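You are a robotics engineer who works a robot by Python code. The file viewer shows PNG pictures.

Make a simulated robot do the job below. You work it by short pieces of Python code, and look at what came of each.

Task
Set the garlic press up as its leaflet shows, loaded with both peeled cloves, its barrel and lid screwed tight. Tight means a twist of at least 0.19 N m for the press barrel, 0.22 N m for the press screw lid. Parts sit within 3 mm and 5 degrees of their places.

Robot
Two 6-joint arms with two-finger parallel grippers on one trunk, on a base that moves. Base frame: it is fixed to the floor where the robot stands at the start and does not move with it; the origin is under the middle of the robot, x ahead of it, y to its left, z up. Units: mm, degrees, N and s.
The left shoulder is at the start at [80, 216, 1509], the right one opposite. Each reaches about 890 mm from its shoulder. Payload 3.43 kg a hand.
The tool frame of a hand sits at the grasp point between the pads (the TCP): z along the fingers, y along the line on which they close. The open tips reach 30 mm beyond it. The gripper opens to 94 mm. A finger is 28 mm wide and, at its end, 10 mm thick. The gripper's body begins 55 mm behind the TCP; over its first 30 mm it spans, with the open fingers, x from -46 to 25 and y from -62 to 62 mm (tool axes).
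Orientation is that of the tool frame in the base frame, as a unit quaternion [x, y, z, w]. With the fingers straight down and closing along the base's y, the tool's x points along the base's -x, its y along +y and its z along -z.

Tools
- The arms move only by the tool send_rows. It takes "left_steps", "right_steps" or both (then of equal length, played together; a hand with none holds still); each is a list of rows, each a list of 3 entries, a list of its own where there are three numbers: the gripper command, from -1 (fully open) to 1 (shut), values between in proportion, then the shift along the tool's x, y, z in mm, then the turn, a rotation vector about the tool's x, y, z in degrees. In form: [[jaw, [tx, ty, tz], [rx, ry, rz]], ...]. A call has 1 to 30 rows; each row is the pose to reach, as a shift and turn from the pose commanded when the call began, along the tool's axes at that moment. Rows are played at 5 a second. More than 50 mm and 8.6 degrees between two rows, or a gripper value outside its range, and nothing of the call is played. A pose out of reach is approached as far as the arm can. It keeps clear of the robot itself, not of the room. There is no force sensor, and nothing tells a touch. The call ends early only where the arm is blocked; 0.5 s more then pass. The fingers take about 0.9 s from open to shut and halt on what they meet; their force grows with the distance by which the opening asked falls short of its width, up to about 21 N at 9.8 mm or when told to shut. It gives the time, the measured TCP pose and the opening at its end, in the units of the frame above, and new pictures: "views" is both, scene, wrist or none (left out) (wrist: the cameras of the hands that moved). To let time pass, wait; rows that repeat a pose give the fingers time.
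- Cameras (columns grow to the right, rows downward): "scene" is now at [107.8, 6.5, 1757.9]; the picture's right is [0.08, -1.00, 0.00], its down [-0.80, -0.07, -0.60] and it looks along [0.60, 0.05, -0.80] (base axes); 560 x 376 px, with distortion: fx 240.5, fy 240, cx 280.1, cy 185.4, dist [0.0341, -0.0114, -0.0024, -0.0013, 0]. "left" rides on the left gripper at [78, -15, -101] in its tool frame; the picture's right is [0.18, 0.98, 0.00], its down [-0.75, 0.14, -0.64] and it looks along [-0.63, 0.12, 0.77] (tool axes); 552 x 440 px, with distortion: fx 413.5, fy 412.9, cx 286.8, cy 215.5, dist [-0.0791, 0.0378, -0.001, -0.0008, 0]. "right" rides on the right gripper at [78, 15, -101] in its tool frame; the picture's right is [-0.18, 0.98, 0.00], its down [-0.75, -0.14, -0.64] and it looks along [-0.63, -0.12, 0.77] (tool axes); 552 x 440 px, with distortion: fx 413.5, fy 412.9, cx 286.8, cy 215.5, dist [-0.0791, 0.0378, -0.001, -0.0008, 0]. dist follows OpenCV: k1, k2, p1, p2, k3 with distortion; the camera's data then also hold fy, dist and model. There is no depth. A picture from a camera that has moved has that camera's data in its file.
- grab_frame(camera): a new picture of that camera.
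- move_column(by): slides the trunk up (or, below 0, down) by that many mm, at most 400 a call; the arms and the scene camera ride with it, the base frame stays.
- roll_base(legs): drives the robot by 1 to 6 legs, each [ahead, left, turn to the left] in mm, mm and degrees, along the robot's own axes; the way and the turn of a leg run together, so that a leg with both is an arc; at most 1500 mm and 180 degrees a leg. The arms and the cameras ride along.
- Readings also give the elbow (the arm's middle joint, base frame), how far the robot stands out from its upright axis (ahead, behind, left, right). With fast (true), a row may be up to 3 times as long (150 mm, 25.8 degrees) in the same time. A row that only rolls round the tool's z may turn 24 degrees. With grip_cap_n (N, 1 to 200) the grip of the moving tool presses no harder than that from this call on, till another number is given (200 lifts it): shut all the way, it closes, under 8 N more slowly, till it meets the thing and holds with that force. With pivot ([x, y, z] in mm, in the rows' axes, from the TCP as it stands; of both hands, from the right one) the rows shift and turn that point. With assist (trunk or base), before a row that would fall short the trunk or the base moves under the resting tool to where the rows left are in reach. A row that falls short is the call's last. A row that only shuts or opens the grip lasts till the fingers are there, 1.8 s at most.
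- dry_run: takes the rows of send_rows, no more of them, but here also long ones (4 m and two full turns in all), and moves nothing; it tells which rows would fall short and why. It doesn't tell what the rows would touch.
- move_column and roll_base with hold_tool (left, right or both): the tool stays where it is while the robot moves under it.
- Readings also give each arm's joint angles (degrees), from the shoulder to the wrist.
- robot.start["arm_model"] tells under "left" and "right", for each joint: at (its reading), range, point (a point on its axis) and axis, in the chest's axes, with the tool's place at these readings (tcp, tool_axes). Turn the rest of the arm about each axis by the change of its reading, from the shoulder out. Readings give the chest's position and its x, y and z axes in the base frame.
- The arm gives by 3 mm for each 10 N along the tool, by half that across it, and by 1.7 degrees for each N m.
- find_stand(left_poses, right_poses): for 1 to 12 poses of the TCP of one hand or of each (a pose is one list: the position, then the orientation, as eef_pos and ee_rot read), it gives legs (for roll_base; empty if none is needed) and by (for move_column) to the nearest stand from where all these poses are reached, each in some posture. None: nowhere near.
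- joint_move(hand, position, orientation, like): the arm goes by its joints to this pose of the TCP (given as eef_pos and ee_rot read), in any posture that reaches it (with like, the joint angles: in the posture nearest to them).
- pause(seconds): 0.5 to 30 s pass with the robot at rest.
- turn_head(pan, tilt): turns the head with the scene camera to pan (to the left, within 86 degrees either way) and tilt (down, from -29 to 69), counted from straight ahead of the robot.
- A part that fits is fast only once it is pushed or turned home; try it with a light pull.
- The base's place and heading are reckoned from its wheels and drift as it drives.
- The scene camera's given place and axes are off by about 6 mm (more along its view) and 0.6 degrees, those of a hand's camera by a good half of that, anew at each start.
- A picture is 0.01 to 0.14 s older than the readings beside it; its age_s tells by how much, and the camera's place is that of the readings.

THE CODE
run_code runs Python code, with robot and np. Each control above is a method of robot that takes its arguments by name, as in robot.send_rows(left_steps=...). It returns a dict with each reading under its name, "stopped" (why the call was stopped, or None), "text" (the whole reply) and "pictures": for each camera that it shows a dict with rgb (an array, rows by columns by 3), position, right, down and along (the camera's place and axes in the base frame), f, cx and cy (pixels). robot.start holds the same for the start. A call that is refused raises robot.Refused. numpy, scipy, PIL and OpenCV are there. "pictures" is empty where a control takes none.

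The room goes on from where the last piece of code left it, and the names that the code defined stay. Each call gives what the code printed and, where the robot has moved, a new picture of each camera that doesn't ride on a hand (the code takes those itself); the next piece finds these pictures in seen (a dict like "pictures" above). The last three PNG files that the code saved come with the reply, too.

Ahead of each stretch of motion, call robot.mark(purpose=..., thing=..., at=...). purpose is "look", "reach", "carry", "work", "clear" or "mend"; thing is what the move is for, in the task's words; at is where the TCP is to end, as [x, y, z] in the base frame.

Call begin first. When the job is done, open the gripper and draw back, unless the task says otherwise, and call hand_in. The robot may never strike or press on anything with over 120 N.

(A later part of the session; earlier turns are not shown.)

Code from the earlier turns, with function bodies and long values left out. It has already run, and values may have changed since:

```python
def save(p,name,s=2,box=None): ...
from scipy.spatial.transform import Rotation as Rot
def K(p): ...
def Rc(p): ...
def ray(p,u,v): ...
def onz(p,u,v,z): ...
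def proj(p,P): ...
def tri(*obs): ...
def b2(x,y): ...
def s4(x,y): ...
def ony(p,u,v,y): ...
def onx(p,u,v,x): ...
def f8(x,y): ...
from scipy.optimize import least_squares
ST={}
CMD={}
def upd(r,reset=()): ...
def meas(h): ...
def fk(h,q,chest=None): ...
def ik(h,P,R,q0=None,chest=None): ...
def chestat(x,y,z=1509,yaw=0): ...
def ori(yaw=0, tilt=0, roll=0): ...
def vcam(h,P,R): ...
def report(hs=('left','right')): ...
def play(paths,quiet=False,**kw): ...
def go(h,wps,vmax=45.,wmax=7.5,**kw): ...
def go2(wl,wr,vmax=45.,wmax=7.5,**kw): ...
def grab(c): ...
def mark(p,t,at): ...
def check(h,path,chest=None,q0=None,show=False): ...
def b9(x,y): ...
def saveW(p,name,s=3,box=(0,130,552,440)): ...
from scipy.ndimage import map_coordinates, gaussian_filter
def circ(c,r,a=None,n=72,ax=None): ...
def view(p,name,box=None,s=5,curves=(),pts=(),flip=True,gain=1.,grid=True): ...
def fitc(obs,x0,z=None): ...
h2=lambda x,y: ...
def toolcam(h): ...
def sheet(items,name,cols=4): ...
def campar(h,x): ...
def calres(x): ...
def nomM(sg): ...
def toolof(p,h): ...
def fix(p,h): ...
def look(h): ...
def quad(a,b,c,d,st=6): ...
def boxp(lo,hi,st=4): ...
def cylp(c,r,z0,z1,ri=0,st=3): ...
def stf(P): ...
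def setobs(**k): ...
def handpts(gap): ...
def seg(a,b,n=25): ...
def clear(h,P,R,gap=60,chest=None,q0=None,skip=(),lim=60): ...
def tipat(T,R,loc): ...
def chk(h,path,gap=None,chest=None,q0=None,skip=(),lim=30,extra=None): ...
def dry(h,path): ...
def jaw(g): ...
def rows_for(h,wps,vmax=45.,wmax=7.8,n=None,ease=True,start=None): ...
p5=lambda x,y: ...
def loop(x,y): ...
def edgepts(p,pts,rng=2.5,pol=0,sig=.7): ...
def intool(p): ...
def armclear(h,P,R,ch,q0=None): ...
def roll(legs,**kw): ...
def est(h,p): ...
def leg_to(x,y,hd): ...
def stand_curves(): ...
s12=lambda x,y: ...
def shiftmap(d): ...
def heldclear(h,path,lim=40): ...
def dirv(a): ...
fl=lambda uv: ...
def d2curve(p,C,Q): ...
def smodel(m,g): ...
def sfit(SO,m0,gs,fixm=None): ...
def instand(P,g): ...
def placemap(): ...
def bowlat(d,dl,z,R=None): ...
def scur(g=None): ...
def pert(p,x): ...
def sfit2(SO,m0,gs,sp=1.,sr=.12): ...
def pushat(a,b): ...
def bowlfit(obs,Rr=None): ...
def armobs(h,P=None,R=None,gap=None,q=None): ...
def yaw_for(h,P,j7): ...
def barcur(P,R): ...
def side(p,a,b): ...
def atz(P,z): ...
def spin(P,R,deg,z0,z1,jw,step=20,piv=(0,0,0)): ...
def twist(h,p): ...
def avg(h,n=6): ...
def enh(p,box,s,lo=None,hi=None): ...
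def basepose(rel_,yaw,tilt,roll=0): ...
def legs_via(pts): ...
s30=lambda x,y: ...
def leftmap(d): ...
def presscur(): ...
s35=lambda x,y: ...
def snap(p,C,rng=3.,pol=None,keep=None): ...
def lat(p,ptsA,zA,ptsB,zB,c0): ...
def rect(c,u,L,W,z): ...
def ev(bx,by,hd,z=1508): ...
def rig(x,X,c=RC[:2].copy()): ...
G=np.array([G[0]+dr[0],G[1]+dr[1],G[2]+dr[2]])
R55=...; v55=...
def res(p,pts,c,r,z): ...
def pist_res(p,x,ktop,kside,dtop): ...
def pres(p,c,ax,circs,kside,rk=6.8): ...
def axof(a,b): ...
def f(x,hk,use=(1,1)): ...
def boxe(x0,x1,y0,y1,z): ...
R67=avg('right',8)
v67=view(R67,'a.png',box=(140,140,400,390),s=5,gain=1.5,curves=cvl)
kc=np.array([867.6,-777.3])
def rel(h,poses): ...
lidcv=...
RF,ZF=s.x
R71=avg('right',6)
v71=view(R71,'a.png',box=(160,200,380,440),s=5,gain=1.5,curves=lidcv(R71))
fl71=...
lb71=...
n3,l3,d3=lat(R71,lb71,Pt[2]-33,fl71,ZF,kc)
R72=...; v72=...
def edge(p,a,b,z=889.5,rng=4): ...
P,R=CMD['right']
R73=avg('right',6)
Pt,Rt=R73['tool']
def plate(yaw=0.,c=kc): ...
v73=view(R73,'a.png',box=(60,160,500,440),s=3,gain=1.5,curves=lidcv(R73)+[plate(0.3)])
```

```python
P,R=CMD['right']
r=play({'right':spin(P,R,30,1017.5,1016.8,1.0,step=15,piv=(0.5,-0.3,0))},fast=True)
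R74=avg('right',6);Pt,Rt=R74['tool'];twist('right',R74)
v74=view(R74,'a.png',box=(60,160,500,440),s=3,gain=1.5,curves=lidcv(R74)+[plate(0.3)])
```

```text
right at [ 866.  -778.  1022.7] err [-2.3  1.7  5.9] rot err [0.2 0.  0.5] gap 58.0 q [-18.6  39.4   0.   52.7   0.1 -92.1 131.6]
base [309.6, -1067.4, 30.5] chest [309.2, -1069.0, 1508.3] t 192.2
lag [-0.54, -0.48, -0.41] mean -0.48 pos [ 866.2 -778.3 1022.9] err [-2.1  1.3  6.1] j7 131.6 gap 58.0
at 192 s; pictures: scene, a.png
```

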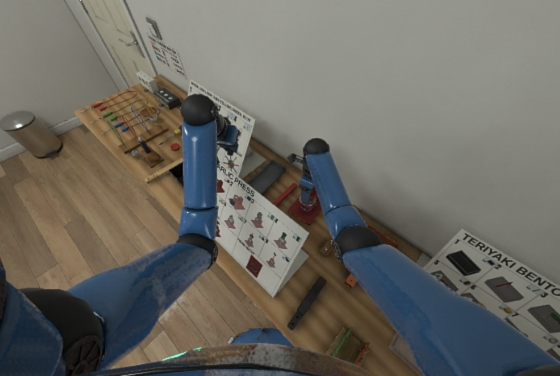

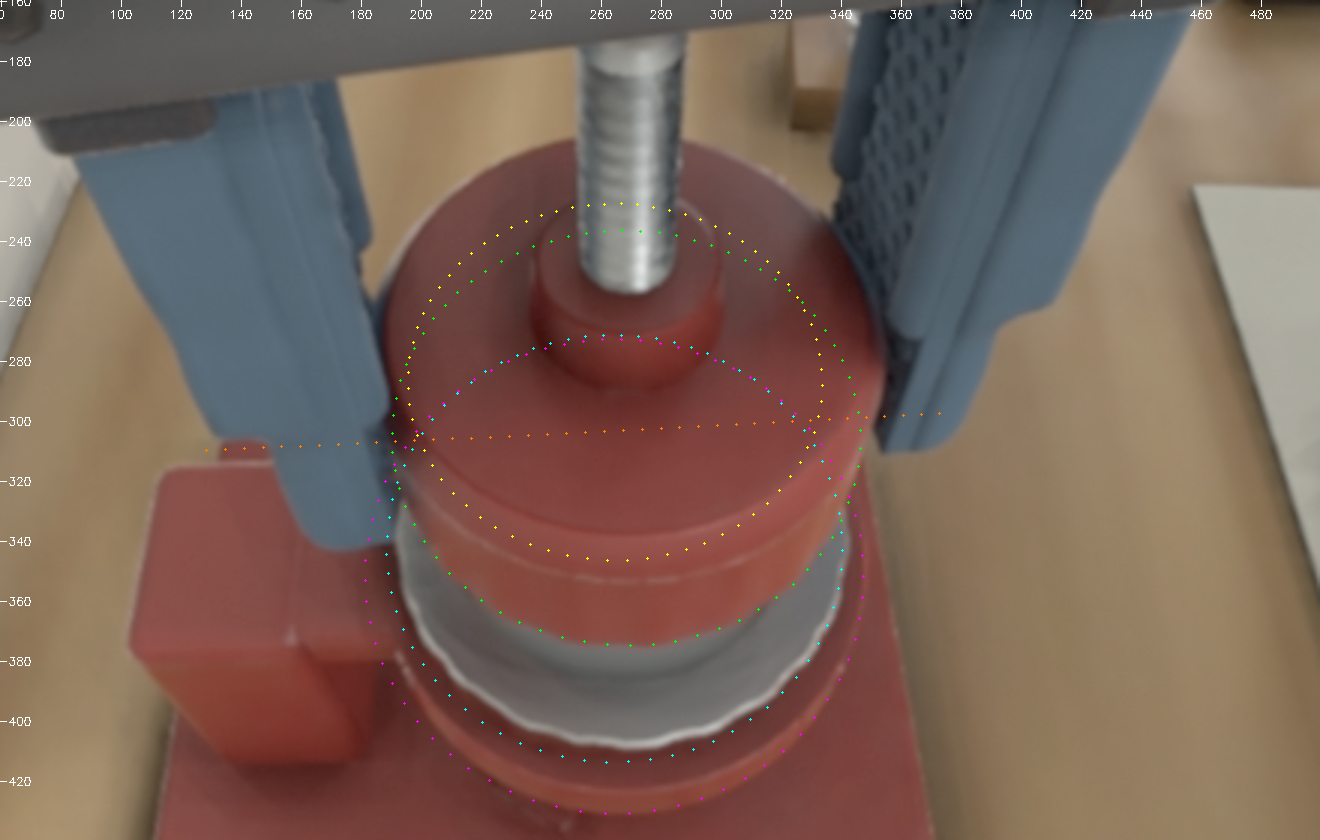

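```python
print('R73',edge(R73,v73(970,570),v73(882,832)),edge(R73,v73(104,720),v73(275,836)),edge(R73,v73(104,712),v73(235,530)))
print('R74',edge(R74,v74(870,500),v74(932,832)),edge(R74,v74(158,832),v74(175,720)))
P,R=CMD['right']
r=play({'right':spin(P,R,18,1016.8,1016.5,1.0,step=9,piv=(0.5,-0.3,0))},fast=True)
R75=avg('right',6);Pt,Rt=R75['tool'];twist('right',R75)
v75=view(R75,'a.png',box=(60,160,500,440),s=3,gain=1.5,curves=lidcv(R75)+[plate(0.3)])
```

```text
R73 (np.float64(-0.35), np.float64(56.7), 0.05) (np.float64(-0.86), np.float64(53.6), 0.15) (np.float64(-0.18), np.float64(80.5), 0.06)
R74 (np.float64(-0.62), np.float64(55.6), 0.05) (np.float64(-0.43), np.float64(82.8), 0.04)
right at [ 866.  -778.9 1021.9] err [-2.1  0.9  5.4] rot err [ 0.2 -0.1  0.3] gap 58.0 q [-18.6  39.2   0.   53.1   0.1 -92.2 149.8]
base [309.6, -1067.4, 30.5] chest [309.5, -1068.7, 1508.2] t 193.0
lag [-0.29, -0.3, -0.22] mean -0.27 pos [ 865.7 -779.  1021.9] err [-2.4  0.7  5.4] j7 149.8 gap 58.0
at 193 s; pictures: scene, a.png
```

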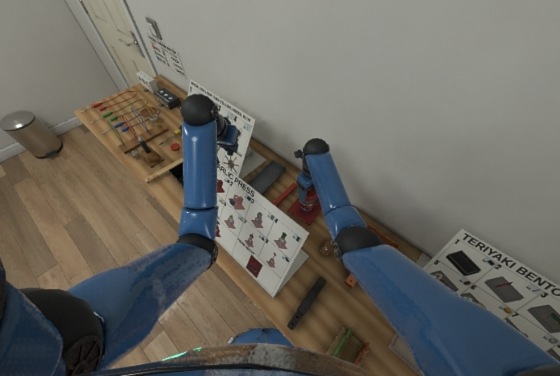

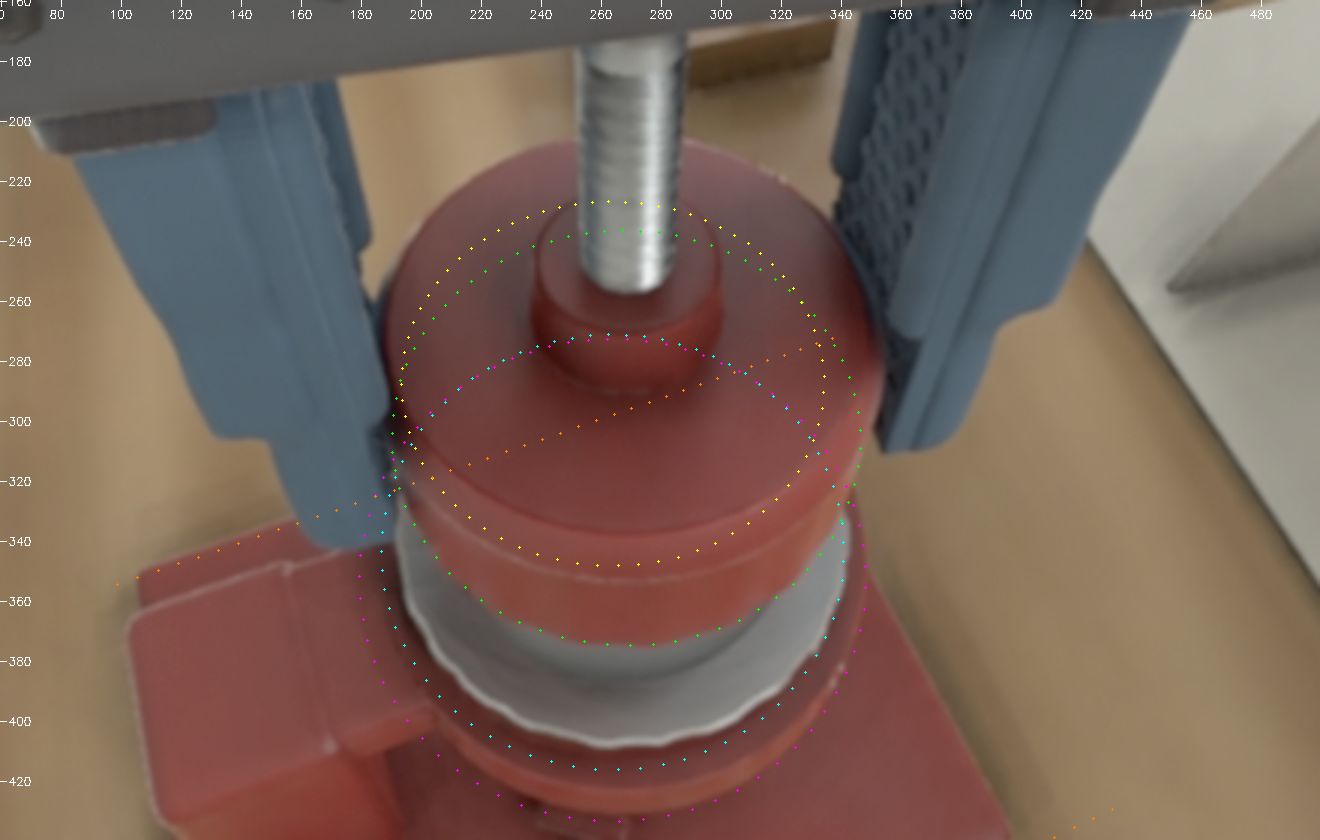

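```python
print('R75',edge(R75,v75(875,580),v75(1005,828)),edge(R75,v75(150,570),v75(290,520)))
P,R=CMD['right']
r=play({'right':spin(P,R,18,1016.5,1016.2,1.0,step=9,piv=(0.5,-0.3,0))},fast=True)
R76=avg('right',6);Pt,Rt=R76['tool'];twist('right',R76)
v76=view(R76,'a.png',box=(60,160,500,440),s=3,gain=1.5,curves=lidcv(R76)+[plate(-0.4)])
```

```text
R75 (np.float64(0.56), np.float64(56.1), 0.06) (np.float64(0.82), np.float64(56.1), 0.06)
right at [ 865.7 -778.8 1021.8] err [-2.2  1.   5.6] rot err [ 0.2 -0.1  0.3] gap 58.0 q [-18.6  39.3   0.   52.8   0.  -92.  167.7]
base [309.5, -1067.4, 30.5] chest [309.0, -1069.0, 1508.2] t 193.9
lag [-0.34, -0.27, -0.32] mean -0.31 pos [ 865.9 -778.3 1021.8] err [-2.   1.5  5.6] j7 167.7 gap 58.0
at 194 s; pictures: scene, a.png
```

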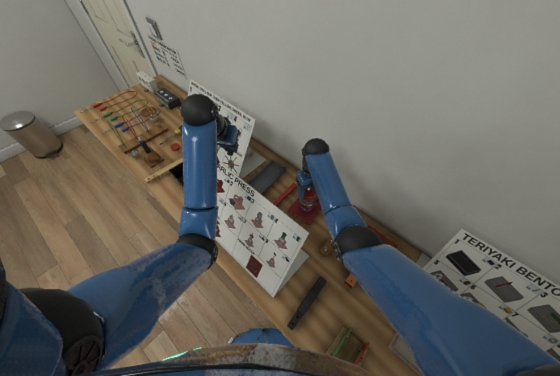

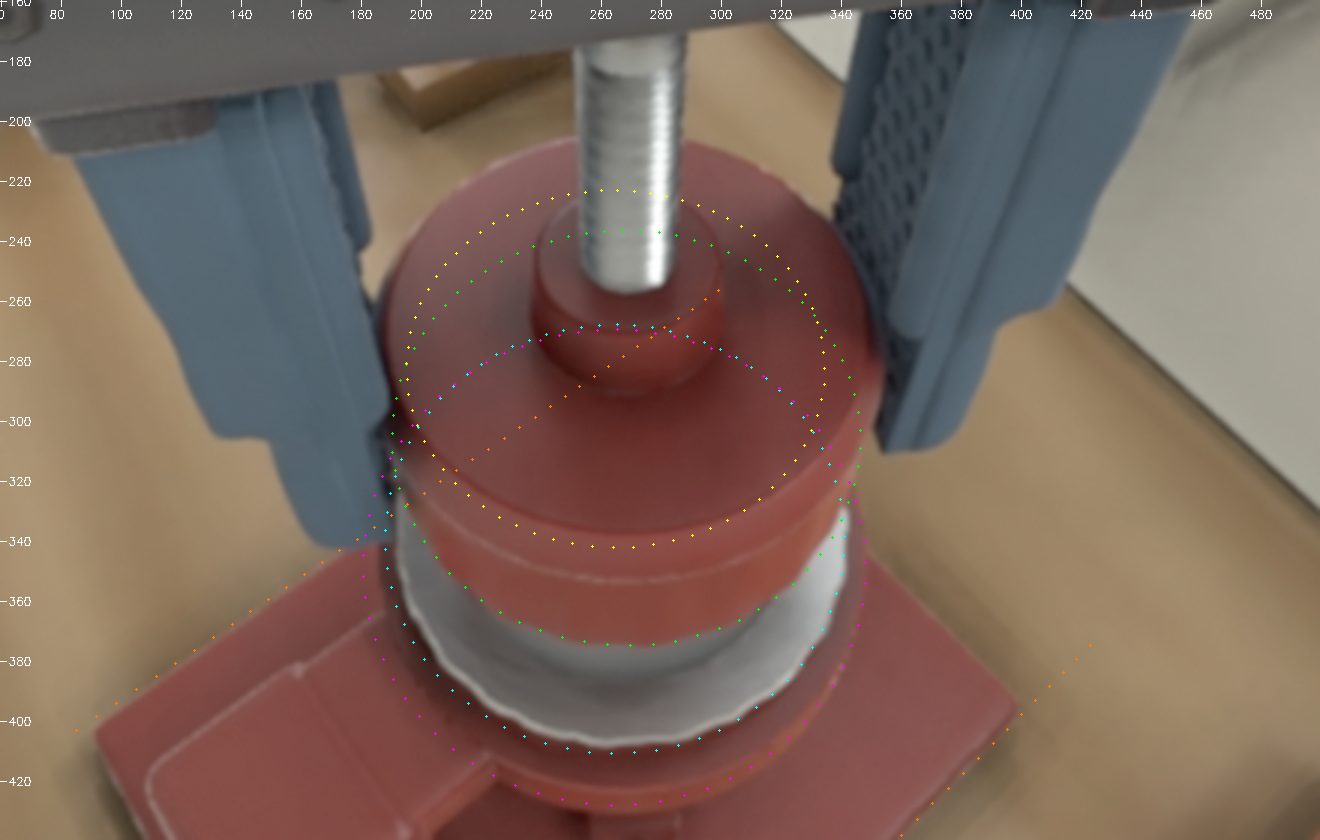

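```python
P,R=CMD['right'];P2=atz(P,1021.3)
path=[(P2,R,1.0),(P2,R,jaw(73))]
r=play({'right':path},quiet=True)
r=play({'right':spin(P2,R,-198,1021.3,1021.3,jaw(73),step=22)})
R77=avg('right',6);Pt,Rt=R77['tool'];twist('right',R77)
it=intool(R77)
v77=view(it,'a.png',box=(140,140,400,390),s=5,gain=1.5,curves=[circ([0,0,32.8],29.5),circ([0,0,14.7],29.5),circ([0,0,9.7],26.7)])
```

```text
right at [ 867.4 -778.8 1022.4] err [-0.5  1.   1.1] rot err [0.  0.3 0.3] gap 73.1 q [-18.5  39.3   0.   53.    0.2 -92.4 -30.2]
base [309.6, -1067.4, 30.5] chest [309.7, -1067.7, 1508.6] t 197.0
lag [-0.29, -0.24, -0.13] mean -0.22 pos [ 866.8 -778.5 1022.1] err [-1.1  1.3  0.8] j7 -30.2 gap 73.1
at 197 s; pictures: scene, a.png
```

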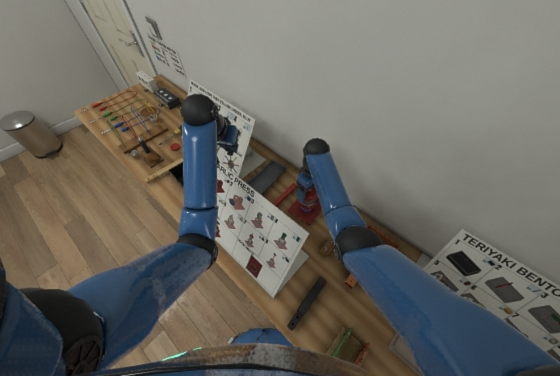

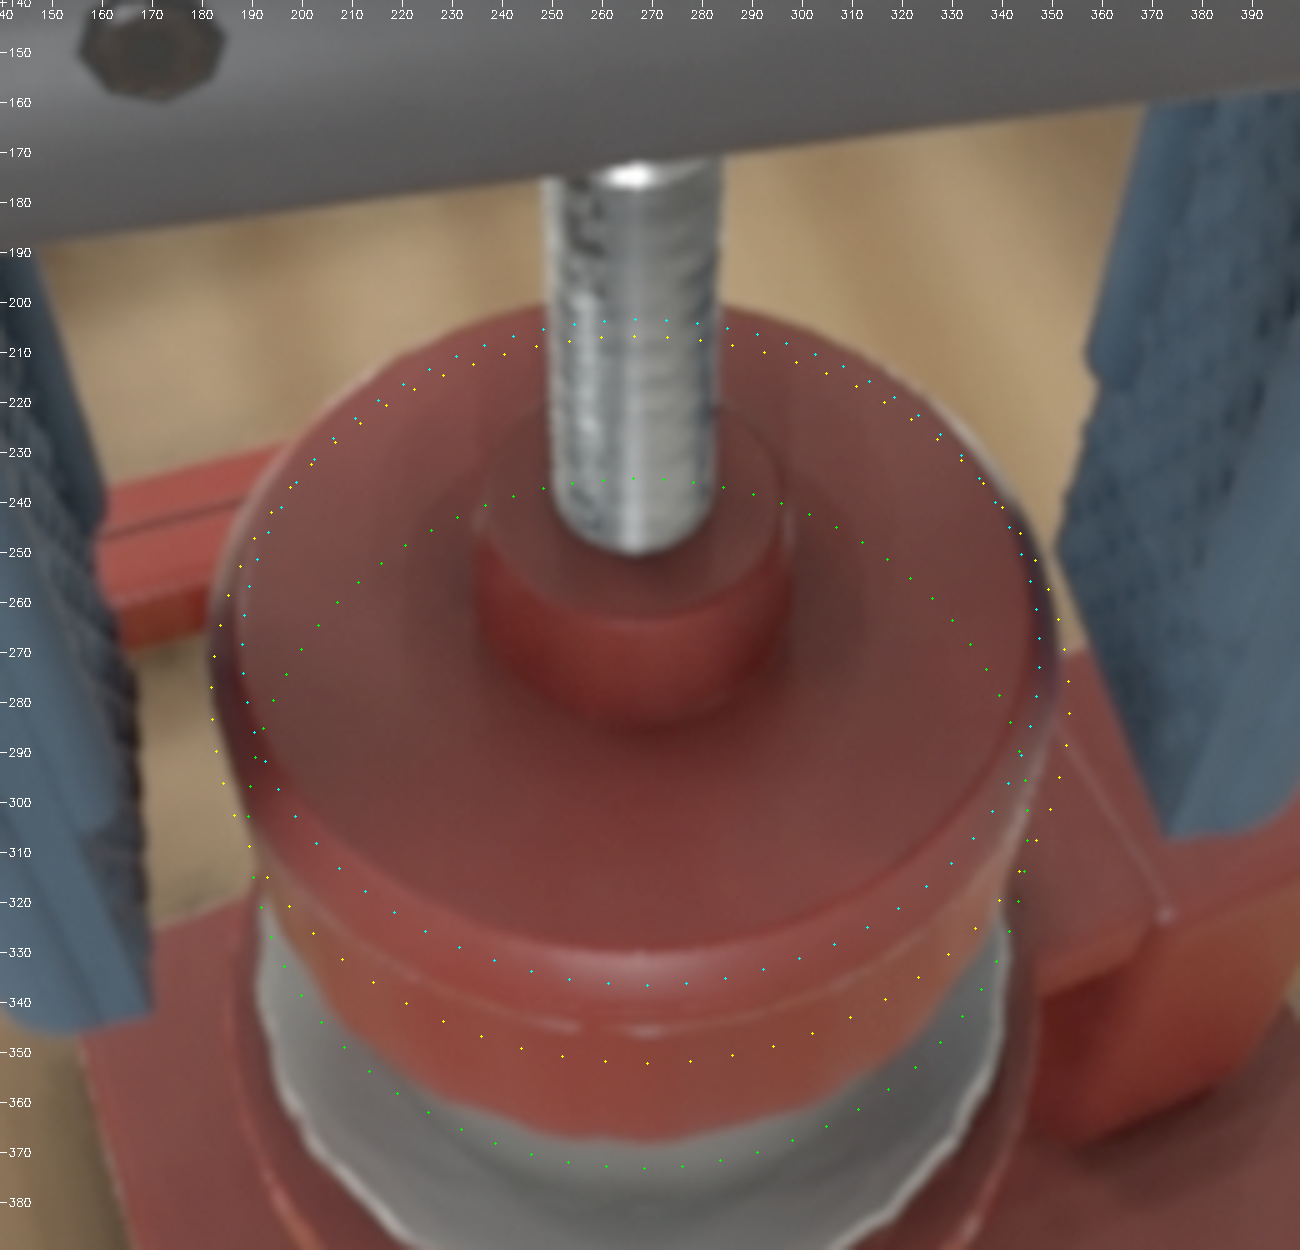

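```python
tf=[v77(*q) for q in[(236,640),(258,740),(325,830),(415,898),(525,940),(635,952),(770,935),(885,882),(975,795),(1025,700),(1034,630),(1010,520),(950,420),(860,350),(750,308),(530,308),(410,358),(320,428),(262,520)]]
for z in(9.,9.7,10.4,11.): print(fitc([(it,tf)],[0,0,26.7,z],z))
# same picks on the first grip, for reference
tf0=[v67(*q) for q in[(243,680),(265,775),(330,865),(420,932),(530,973),(640,985),(780,968),(890,918),(980,835),(1035,740),(1047,660),(1025,550),(960,445),(870,378),(760,333),(540,333),(420,380),(330,450),(270,545)]]
print(fitc([(intool(R67),tf0)],[0,0,26.7,9.7],9.7))
```

```text
(array([-1.7, -0.1, 26.8,  9. ]), 0.19)
(array([-2.2, -0.2, 26.9,  9.7]), 0.2)
(array([-2.7, -0.3, 27.1, 10.4]), 0.2)
(array([-3.1, -0.3, 27.2, 11. ]), 0.2)
(array([ 0.2, -0.3, 26.8,  9.7]), 0.21)
at 197 s; pictures: none, as the robot has not moved
```

```python
P,R=CMD['right'];P2=P+R.apply([-2.0,-0.2,0]);print(P2)
r=play({'right':[(P2,R,jaw(66)),(P2,R,1.0)]},quiet=True)
R78=avg('right',4);twist('right',R78)
r=play({'right':[(atz(P2,1017.5),R,1.0)]+spin(P2,R,40,1017,1015.8,1.0,step=14)},fast=True)
R79=avg('right',6);Pt,Rt=R79['tool'];twist('right',R79)
v79=view(R79,'a.png',box=(60,160,500,440),s=3,gain=1.5,curves=lidcv(R79)+[plate(0)])
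```

```text
[ 868.5 -777.9 1021.3]
lag [-0.29, -0.12, -0.23] mean -0.21 pos [ 866.6 -776.5 1021.1] err [-1.9  1.4 -0.2] j7 -30.2 gap 58.2
right at [ 867.2 -776.2 1020.9] err [-1.3  1.7  5.1] rot err [0.2 0.1 0.4] gap 58.2 q [-18.6  39.9   0.   51.7   0.2 -91.6   9.6]
base [309.6, -1067.5, 30.5] chest [307.3, -1068.4, 1507.7] t 199.5
lag [-0.37, -0.38, -0.42] mean -0.39 pos [ 866.5 -776.2 1021.2] err [-2.   1.7  5.4] j7 9.6 gap 58.2
at 199 s; pictures: scene, a.png
```

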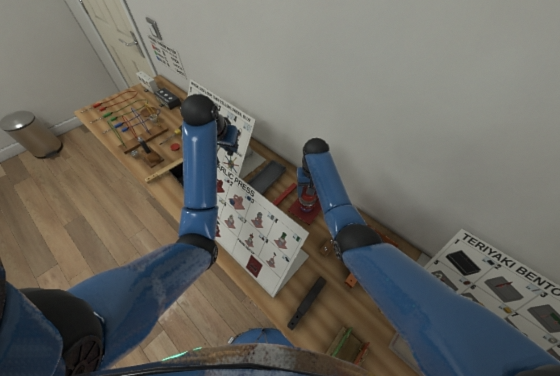

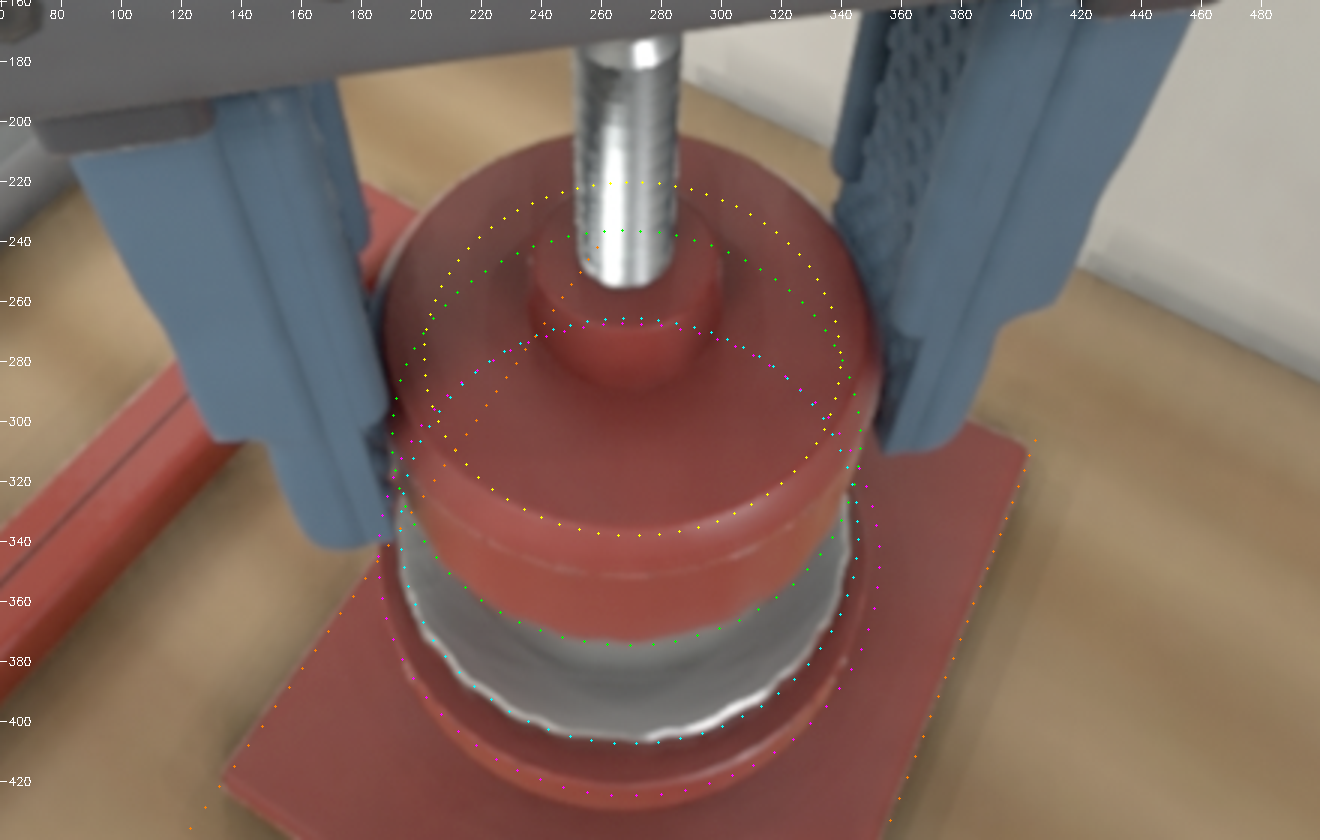

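```python
tot=366
while ST['right_joint angles'][6]<146:
    P,R=CMD['right']
    r=play({'right':spin(P,R,20,P[2],P[2]-0.25,1.0,step=10)},fast=True,quiet=True);tot+=20
    R80=avg('right',3);print(tot,end=' ');lg_=twist('right',R80)
    if lg_<-0.58 or r['stopped']: break
v80=view(R80,'a.png',box=(60,160,500,440),s=3,gain=1.5,curves=lidcv(R80)+[plate(0)])
```

```text
386 lag [-0.11, -0.28, -0.22] mean -0.2 pos [ 866.1 -777.  1020.5] err [-2.4  0.9  4.9] j7 29.8 gap 58.2
406 lag [-0.43, -0.41, -0.32] mean -0.38 pos [ 866.  -776.9 1020.4] err [-2.5  1.   5.1] j7 49.7 gap 58.2
426 lag [-0.27, -0.35, -0.22] mean -0.28 pos [ 866.8 -777.  1020.9] err [-1.7  0.8  5.8] j7 69.8 gap 58.2
446 lag [0.11, 0.09, 0.08] mean 0.1 pos [ 865.7 -777.2 1020.7] err [-2.8  0.7  5.9] j7 90.1 gap 58.2
466 lag [-0.17, -0.21, -0.12] mean -0.17 pos [ 865.3 -777.2 1020.3] err [-3.2  0.7  5.8] j7 109.9 gap 58.2
486 lag [-0.17, -0.18, -0.22] mean -0.19 pos [ 865.9 -777.6 1020.5] err [-2.6  0.3  6.2] j7 129.9 gap 58.2
506 lag [-0.29, -0.2, -0.22] mean -0.24 pos [ 866.5 -778.1 1019.7] err [-2.  -0.2  5.6] j7 149.8 gap 58.2
at 205 s; pictures: scene, a.png
```

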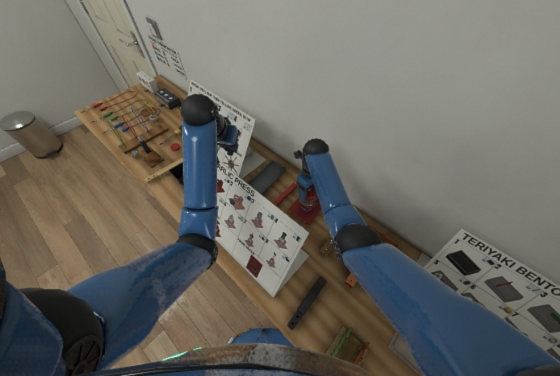

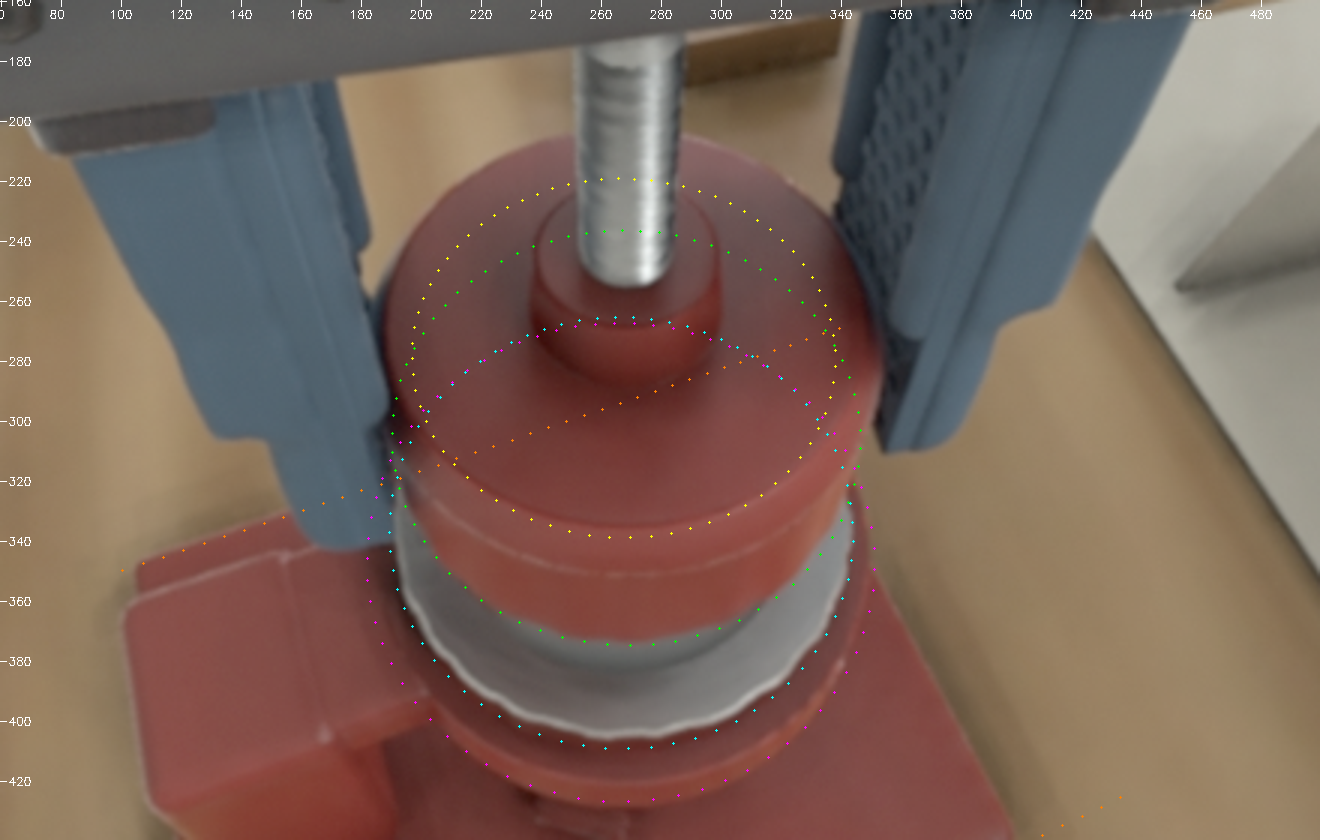

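```python
R80=avg('right',8)
def gapfit(p):
    it=intool(p)
    far=snap(it,circ([0,0,9.7],26.9,n=160),rng=4,keep=lambda q:q[1]<232 and abs(q[0]-268)>22)
    bot=snap(it,circ([0,0,33],29.3,n=200),rng=5,keep=lambda q:q[1]>350)
    fg=snap(it,circ([0,0,61.5],33,n=200),rng=6,pol=-1,keep=lambda q:q[1]>345)
    a=fitc([(it,far)],[0,0,26.9,9.7],9.7)
    s=least_squares(lambda x:np.r_[res(it,far,x[:2],26.9,x[2]),res(it,bot,x[:2],29.3,x[2]+23.3),res(it,fg,x[:2],33,x[3])],[0,0,9.7,61],loss='soft_l1',f_scale=.3)
    return s.x,round(s.x[3]-s.x[2]-23.3,2),len(far),len(bot),len(fg),round(float(np.std(s.fun)),2)
for n_,p in((0,R71),(180,R72),(260,R73),(290,R74),(308,R75),(326,R76),(366,R79),(506,R80)): print(n_,gapfit(p))
pk=sheet([(R75,(180,310,360,430),5),(R80,(180,310,360,430),5)],'a.png',cols=2)
```

```text
0 (array([ 0.8, -0.1,  9.2, 63.9]), np.float64(31.4), 37, 48, 86, 0.38)
180 (array([ 0.6, -0. ,  9.7, 61.4]), np.float64(28.4), 32, 48, 86, 0.19)
260 (array([ 0.6, -0.1,  9.7, 60.5]), np.float64(27.49), 38, 48, 86, 0.21)
290 (array([ 0.5,  0. , 10.1, 60.5]), np.float64(27.15), 38, 48, 86, 0.22)
308 (array([ 0.7,  0. ,  9.5, 59.7]), np.float64(26.85), 38, 48, 86, 0.29)
326 (array([ 0.6,  0. ,  9.5, 59.5]), np.float64(26.74), 38, 48, 86, 0.31)
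366 (array([ 0.2, -0.1,  9.3, 58.9]), np.float64(26.34), 38, 48, 86, 0.19)
506 (array([ 0.3,  0. ,  9.1, 57.1]), np.float64(24.79), 38, 47, 86, 0.3)
at 205 s; pictures: a.png
```

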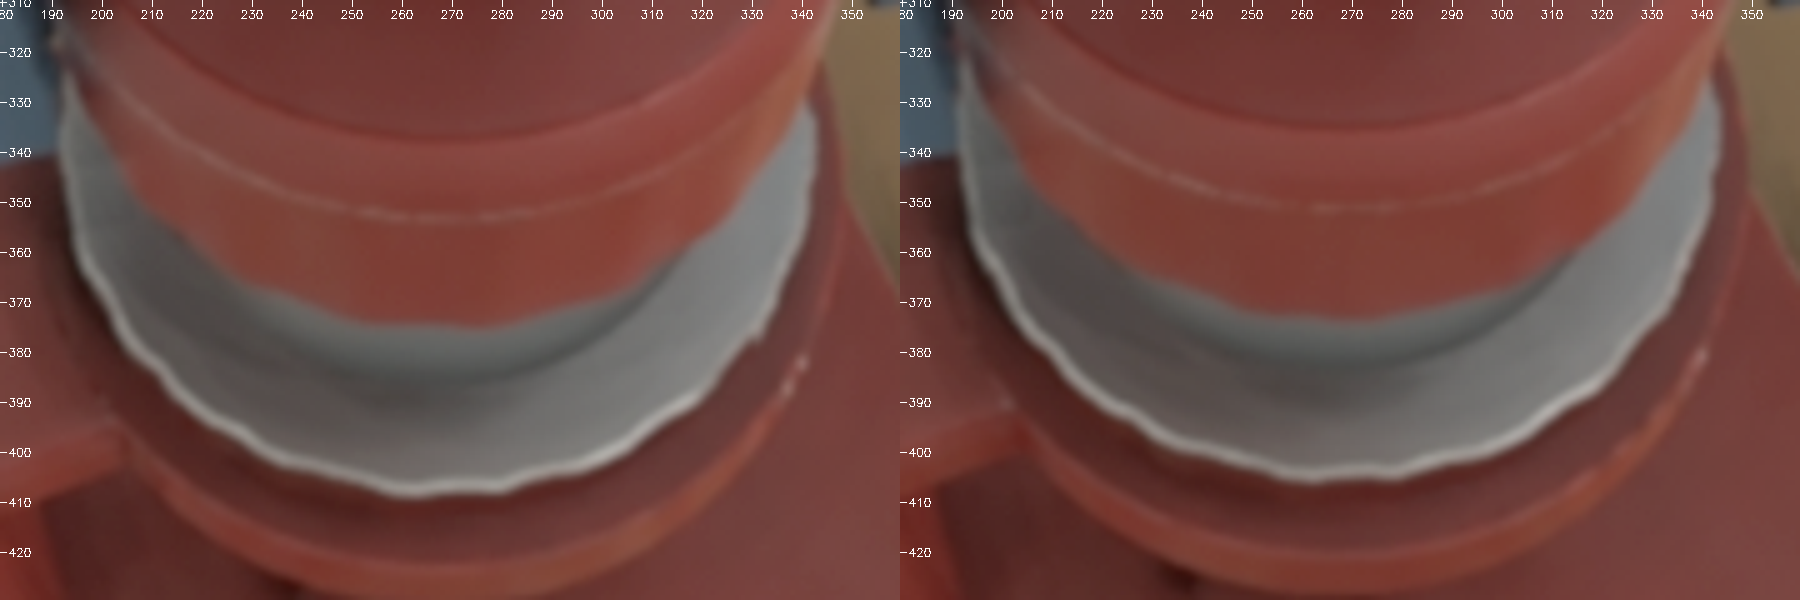

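```python
P,R=CMD['right']
r=play({'right':spin(P,R,18,P[2],P[2]-0.2,1.0,step=9)},fast=True,quiet=True);tot+=18
R81=avg('right',6);print(tot,end=' ');lg_=twist('right',R81);print(gapfit(R81))
v81=view(R81,'a.png',box=(60,160,500,440),s=3,gain=1.5,curves=lidcv(R81)+[plate(0)])
```

```text
524 lag [-0.34, -0.35, -0.22] mean -0.3 pos [ 866.7 -777.9 1019.9] err [-1.8 -0.1  6.1] j7 167.8 gap 58.2
(array([ 0.3,  0. ,  9. , 57. ]), np.float64(24.71), 38, 47, 86, 0.29)
at 205 s; pictures: scene, a.png
```

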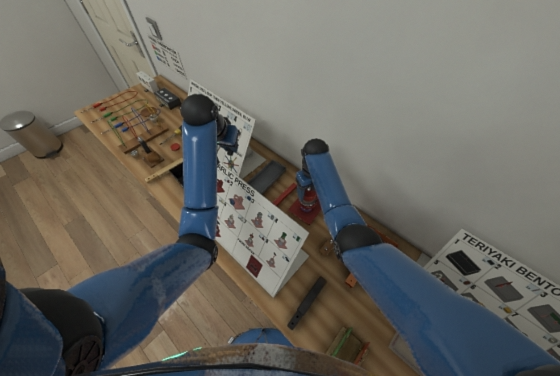

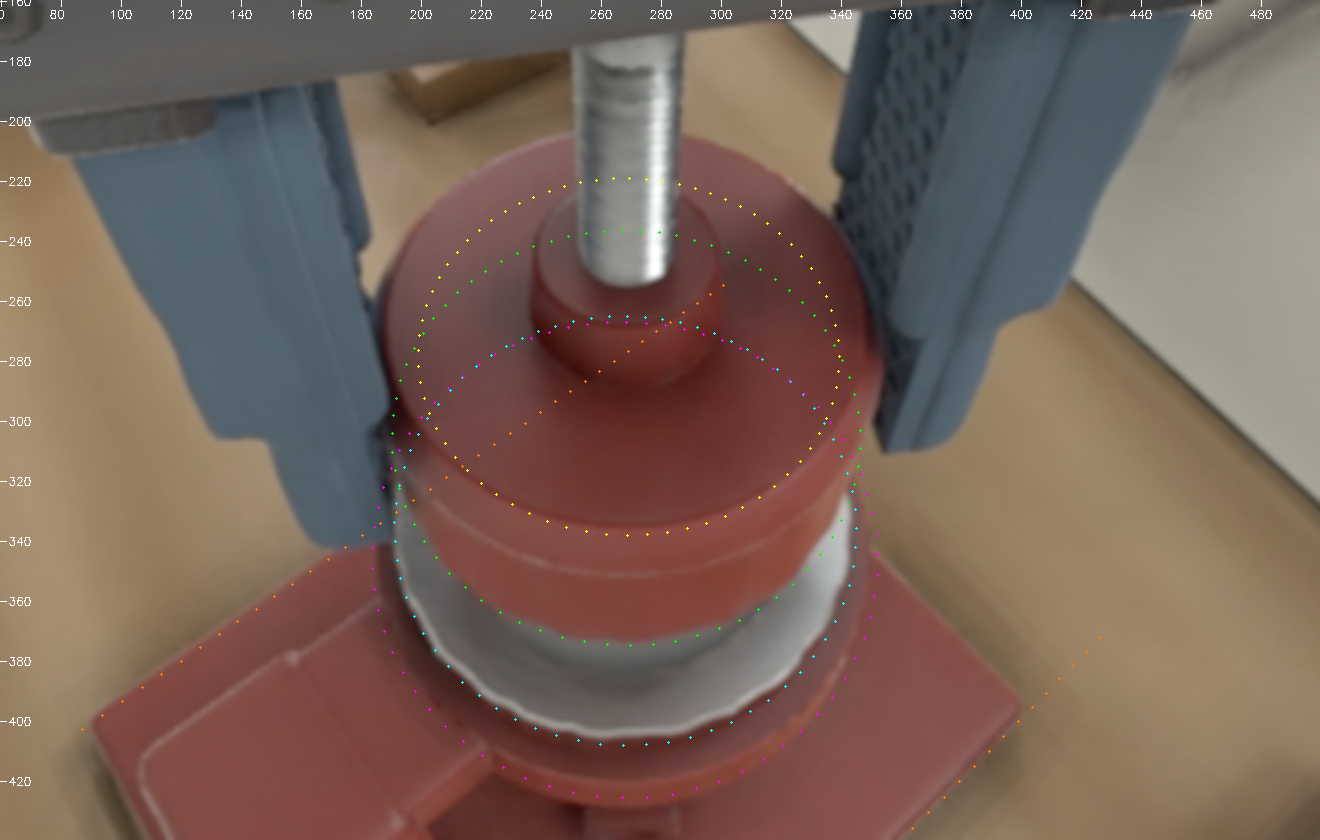

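```python
P,R=CMD['right'];P2=atz(P,1019.4)
r=play({'right':[(P2,R,1.0),(P2,R,jaw(73))]+spin(P2,R,-220,1019.4,1019.4,jaw(73),step=22)})
R82=avg('right',6);twist('right',R82);g82=gapfit(R82);print(g82)
it=intool(R82)
v82=view(it,'a.png',box=(140,140,400,420),s=4,gain=1.5,curves=[circ([0,0,32.8],29.5),circ([0,0,14.7],29.5),circ([0,0,9.7],26.7)])
```

```text
right at [ 867.7 -776.8 1020.3] err [-0.8  1.1  0.9] rot err [-0.2  0.1  0.2] gap 72.9 q [-18.7  39.6   0.   52.2   0.  -91.9 -52. ]
base [309.6, -1067.4, 30.5] chest [311.0, -1069.1, 1508.9] t 208.7
lag [-0.2, -0.05, -0.12] mean -0.12 pos [ 867.2 -777.  1020.6] err [-1.3  0.9  1.2] j7 -52.0 gap 72.9
(array([ 0.2,  1.2,  9.7, 57.7]), np.float64(24.73), 37, 48, 86, 0.22)
at 209 s; pictures: scene, a.png
```

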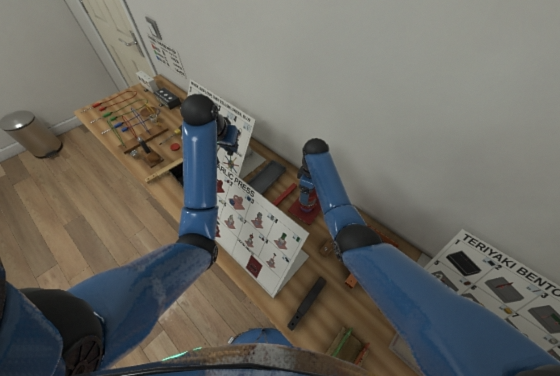

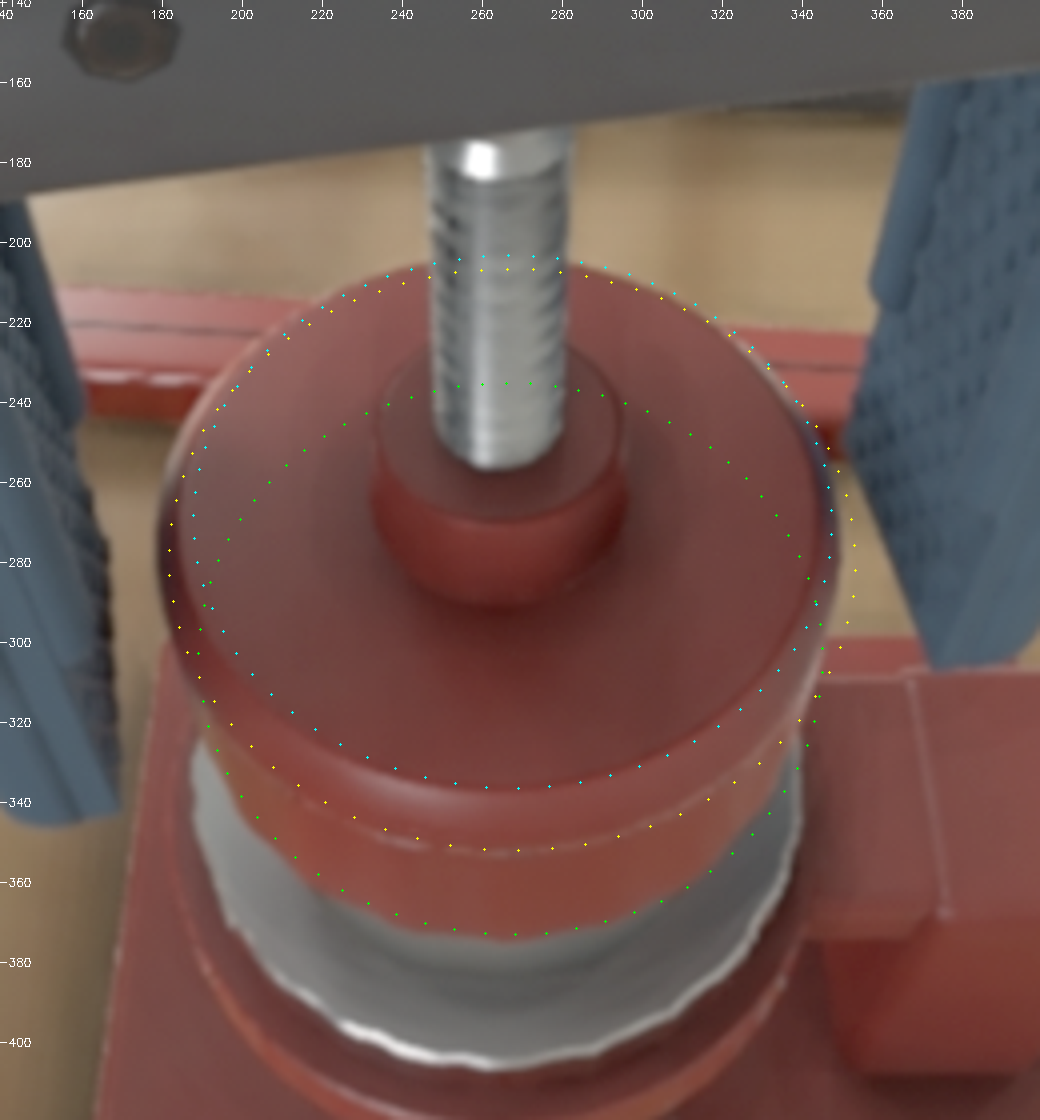

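```python
P,R=CMD['right'];P2=P+R.apply([0,0.9,0])
r=play({'right':[(P2,R,jaw(66)),(P2,R,1.0),(atz(P2,1014.5),R,1.0)]},quiet=True)
R83=avg('right',3);twist('right',R83)
LOG=[]
while ST['right_joint angles'][6]<150:
    P,R=CMD['right']
    r=play({'right':spin(P,R,20,P[2],P[2]-0.22,1.0,step=10)},fast=True,quiet=True);tot+=20
    R84=avg('right',3);print(tot,end=' ');lg_=twist('right',R84);LOG.append((tot,R84))
    if lg_<-0.58 or r['stopped']: break
print(gapfit(R84))
v84=view(R84,'a.png',box=(60,160,500,440),s=3,gain=1.5,curves=lidcv(R84)+[plate(0)])
```

```text
lag [-0.2, -0.13, -0.13] mean -0.15 pos [ 866.3 -776.7 1020.5] err [-1.3  1.3  6. ] j7 -52.0 gap 58.2
544 lag [-0.4, -0.45, -0.43] mean -0.43 pos [ 866.2 -776.2 1020.4] err [-1.4  1.9  6.1] j7 -32.3 gap 58.2
564 lag [-1.26, -1.21, -1.22] mean -1.23 pos [ 866.3 -776.8 1018.8] err [-1.3  1.2  4.8] j7 -13.1 gap 58.6
(array([ 0.3, -0.1,  9.5, 57.8]), np.float64(24.95), 38, 48, 86, 0.19)
at 212 s; pictures: scene, a.png
```

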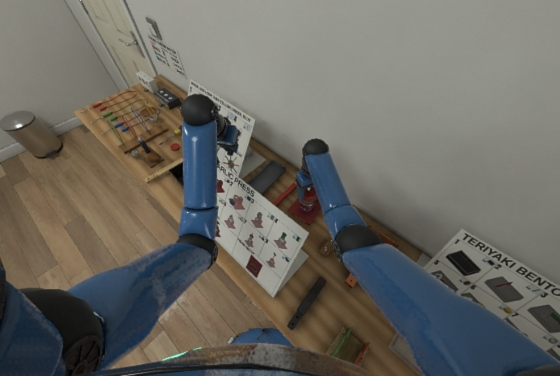

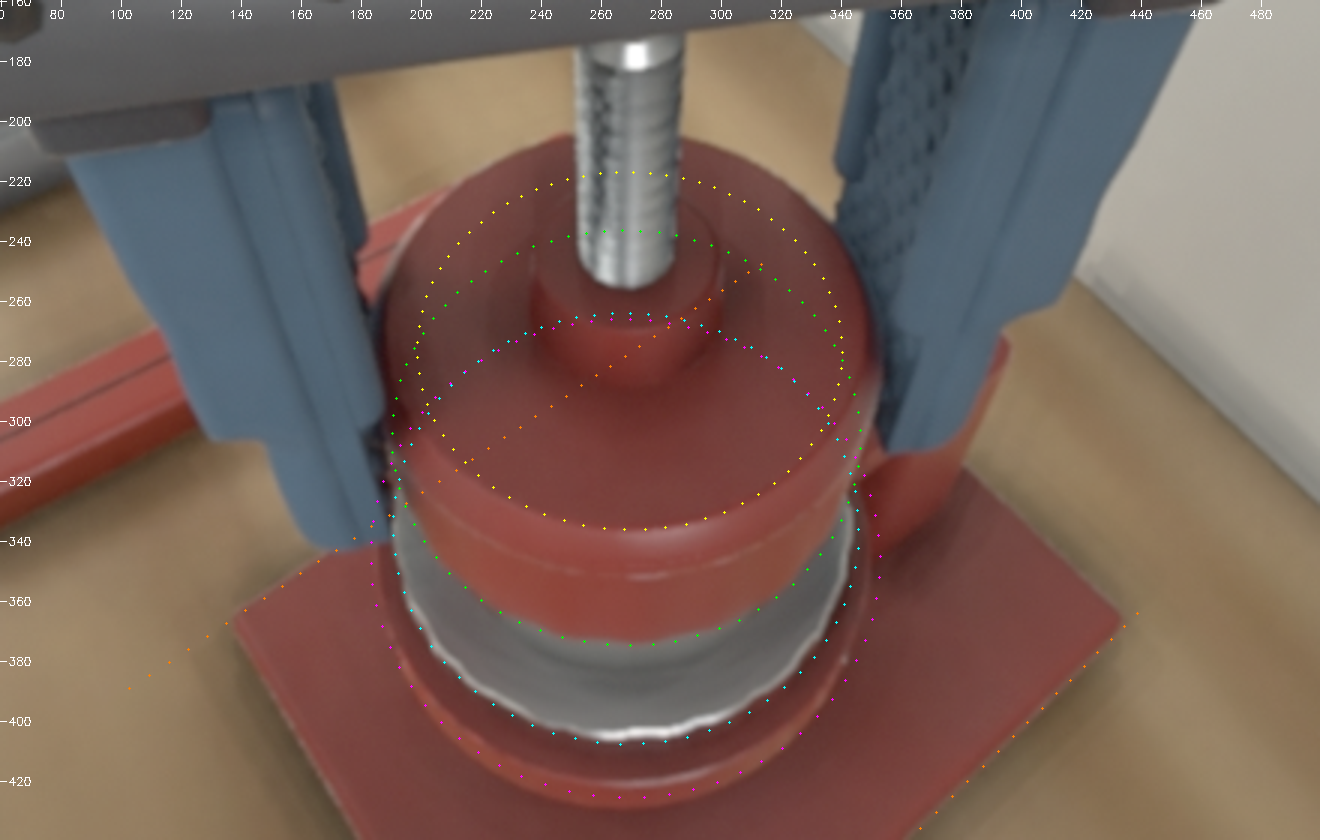

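```python
print(edge(R84,v84(238,630),v84(355,832)),edge(R84,v84(1120,625),v84(908,832)))
P,R=CMD['right'];Rr=R*Rot.from_euler('z',-1.0,degrees=True);P2=atz(P,1019.0)
A=atz(P,1068)
mark('clear','press screw lid',A)
r=play({'right':[(P2,Rr,1.0),(P2,Rr,jaw(74))]+[(atz(P,z),Rr,jaw(74)) for z in(1032,1055,1068)]})
R85=avg('right',20);Pt,Rt=R85['tool'];print(Pt,Rt.as_euler('zyx',degrees=True))
v85=view(R85,'a.png',box=(235,215,300,290),s=15,gain=1.0)
view(R85,'b.png',box=(120,160,440,440),s=3.5,gain=1.4)
```

```text
(np.float64(-0.34), np.float64(54.3), 0.07) (np.float64(-0.1), np.float64(53.6), 0.19)
right at [ 864.5 -777.3 1068.4] err [-3.1  0.7  0.4] rot err [-0.3  0.2  0.1] gap 73.5 q [ -18.8   39.4    0.    61.2    0.1 -100.8  -12.9]
base [309.6, -1067.4, 30.5] chest [310.6, -1067.4, 1509.4] t 213.6
[ 865.7 -777.7 1067.8] [117.9  -0.2 179.9]
at 214 s; pictures: scene, a.png, b.png
```

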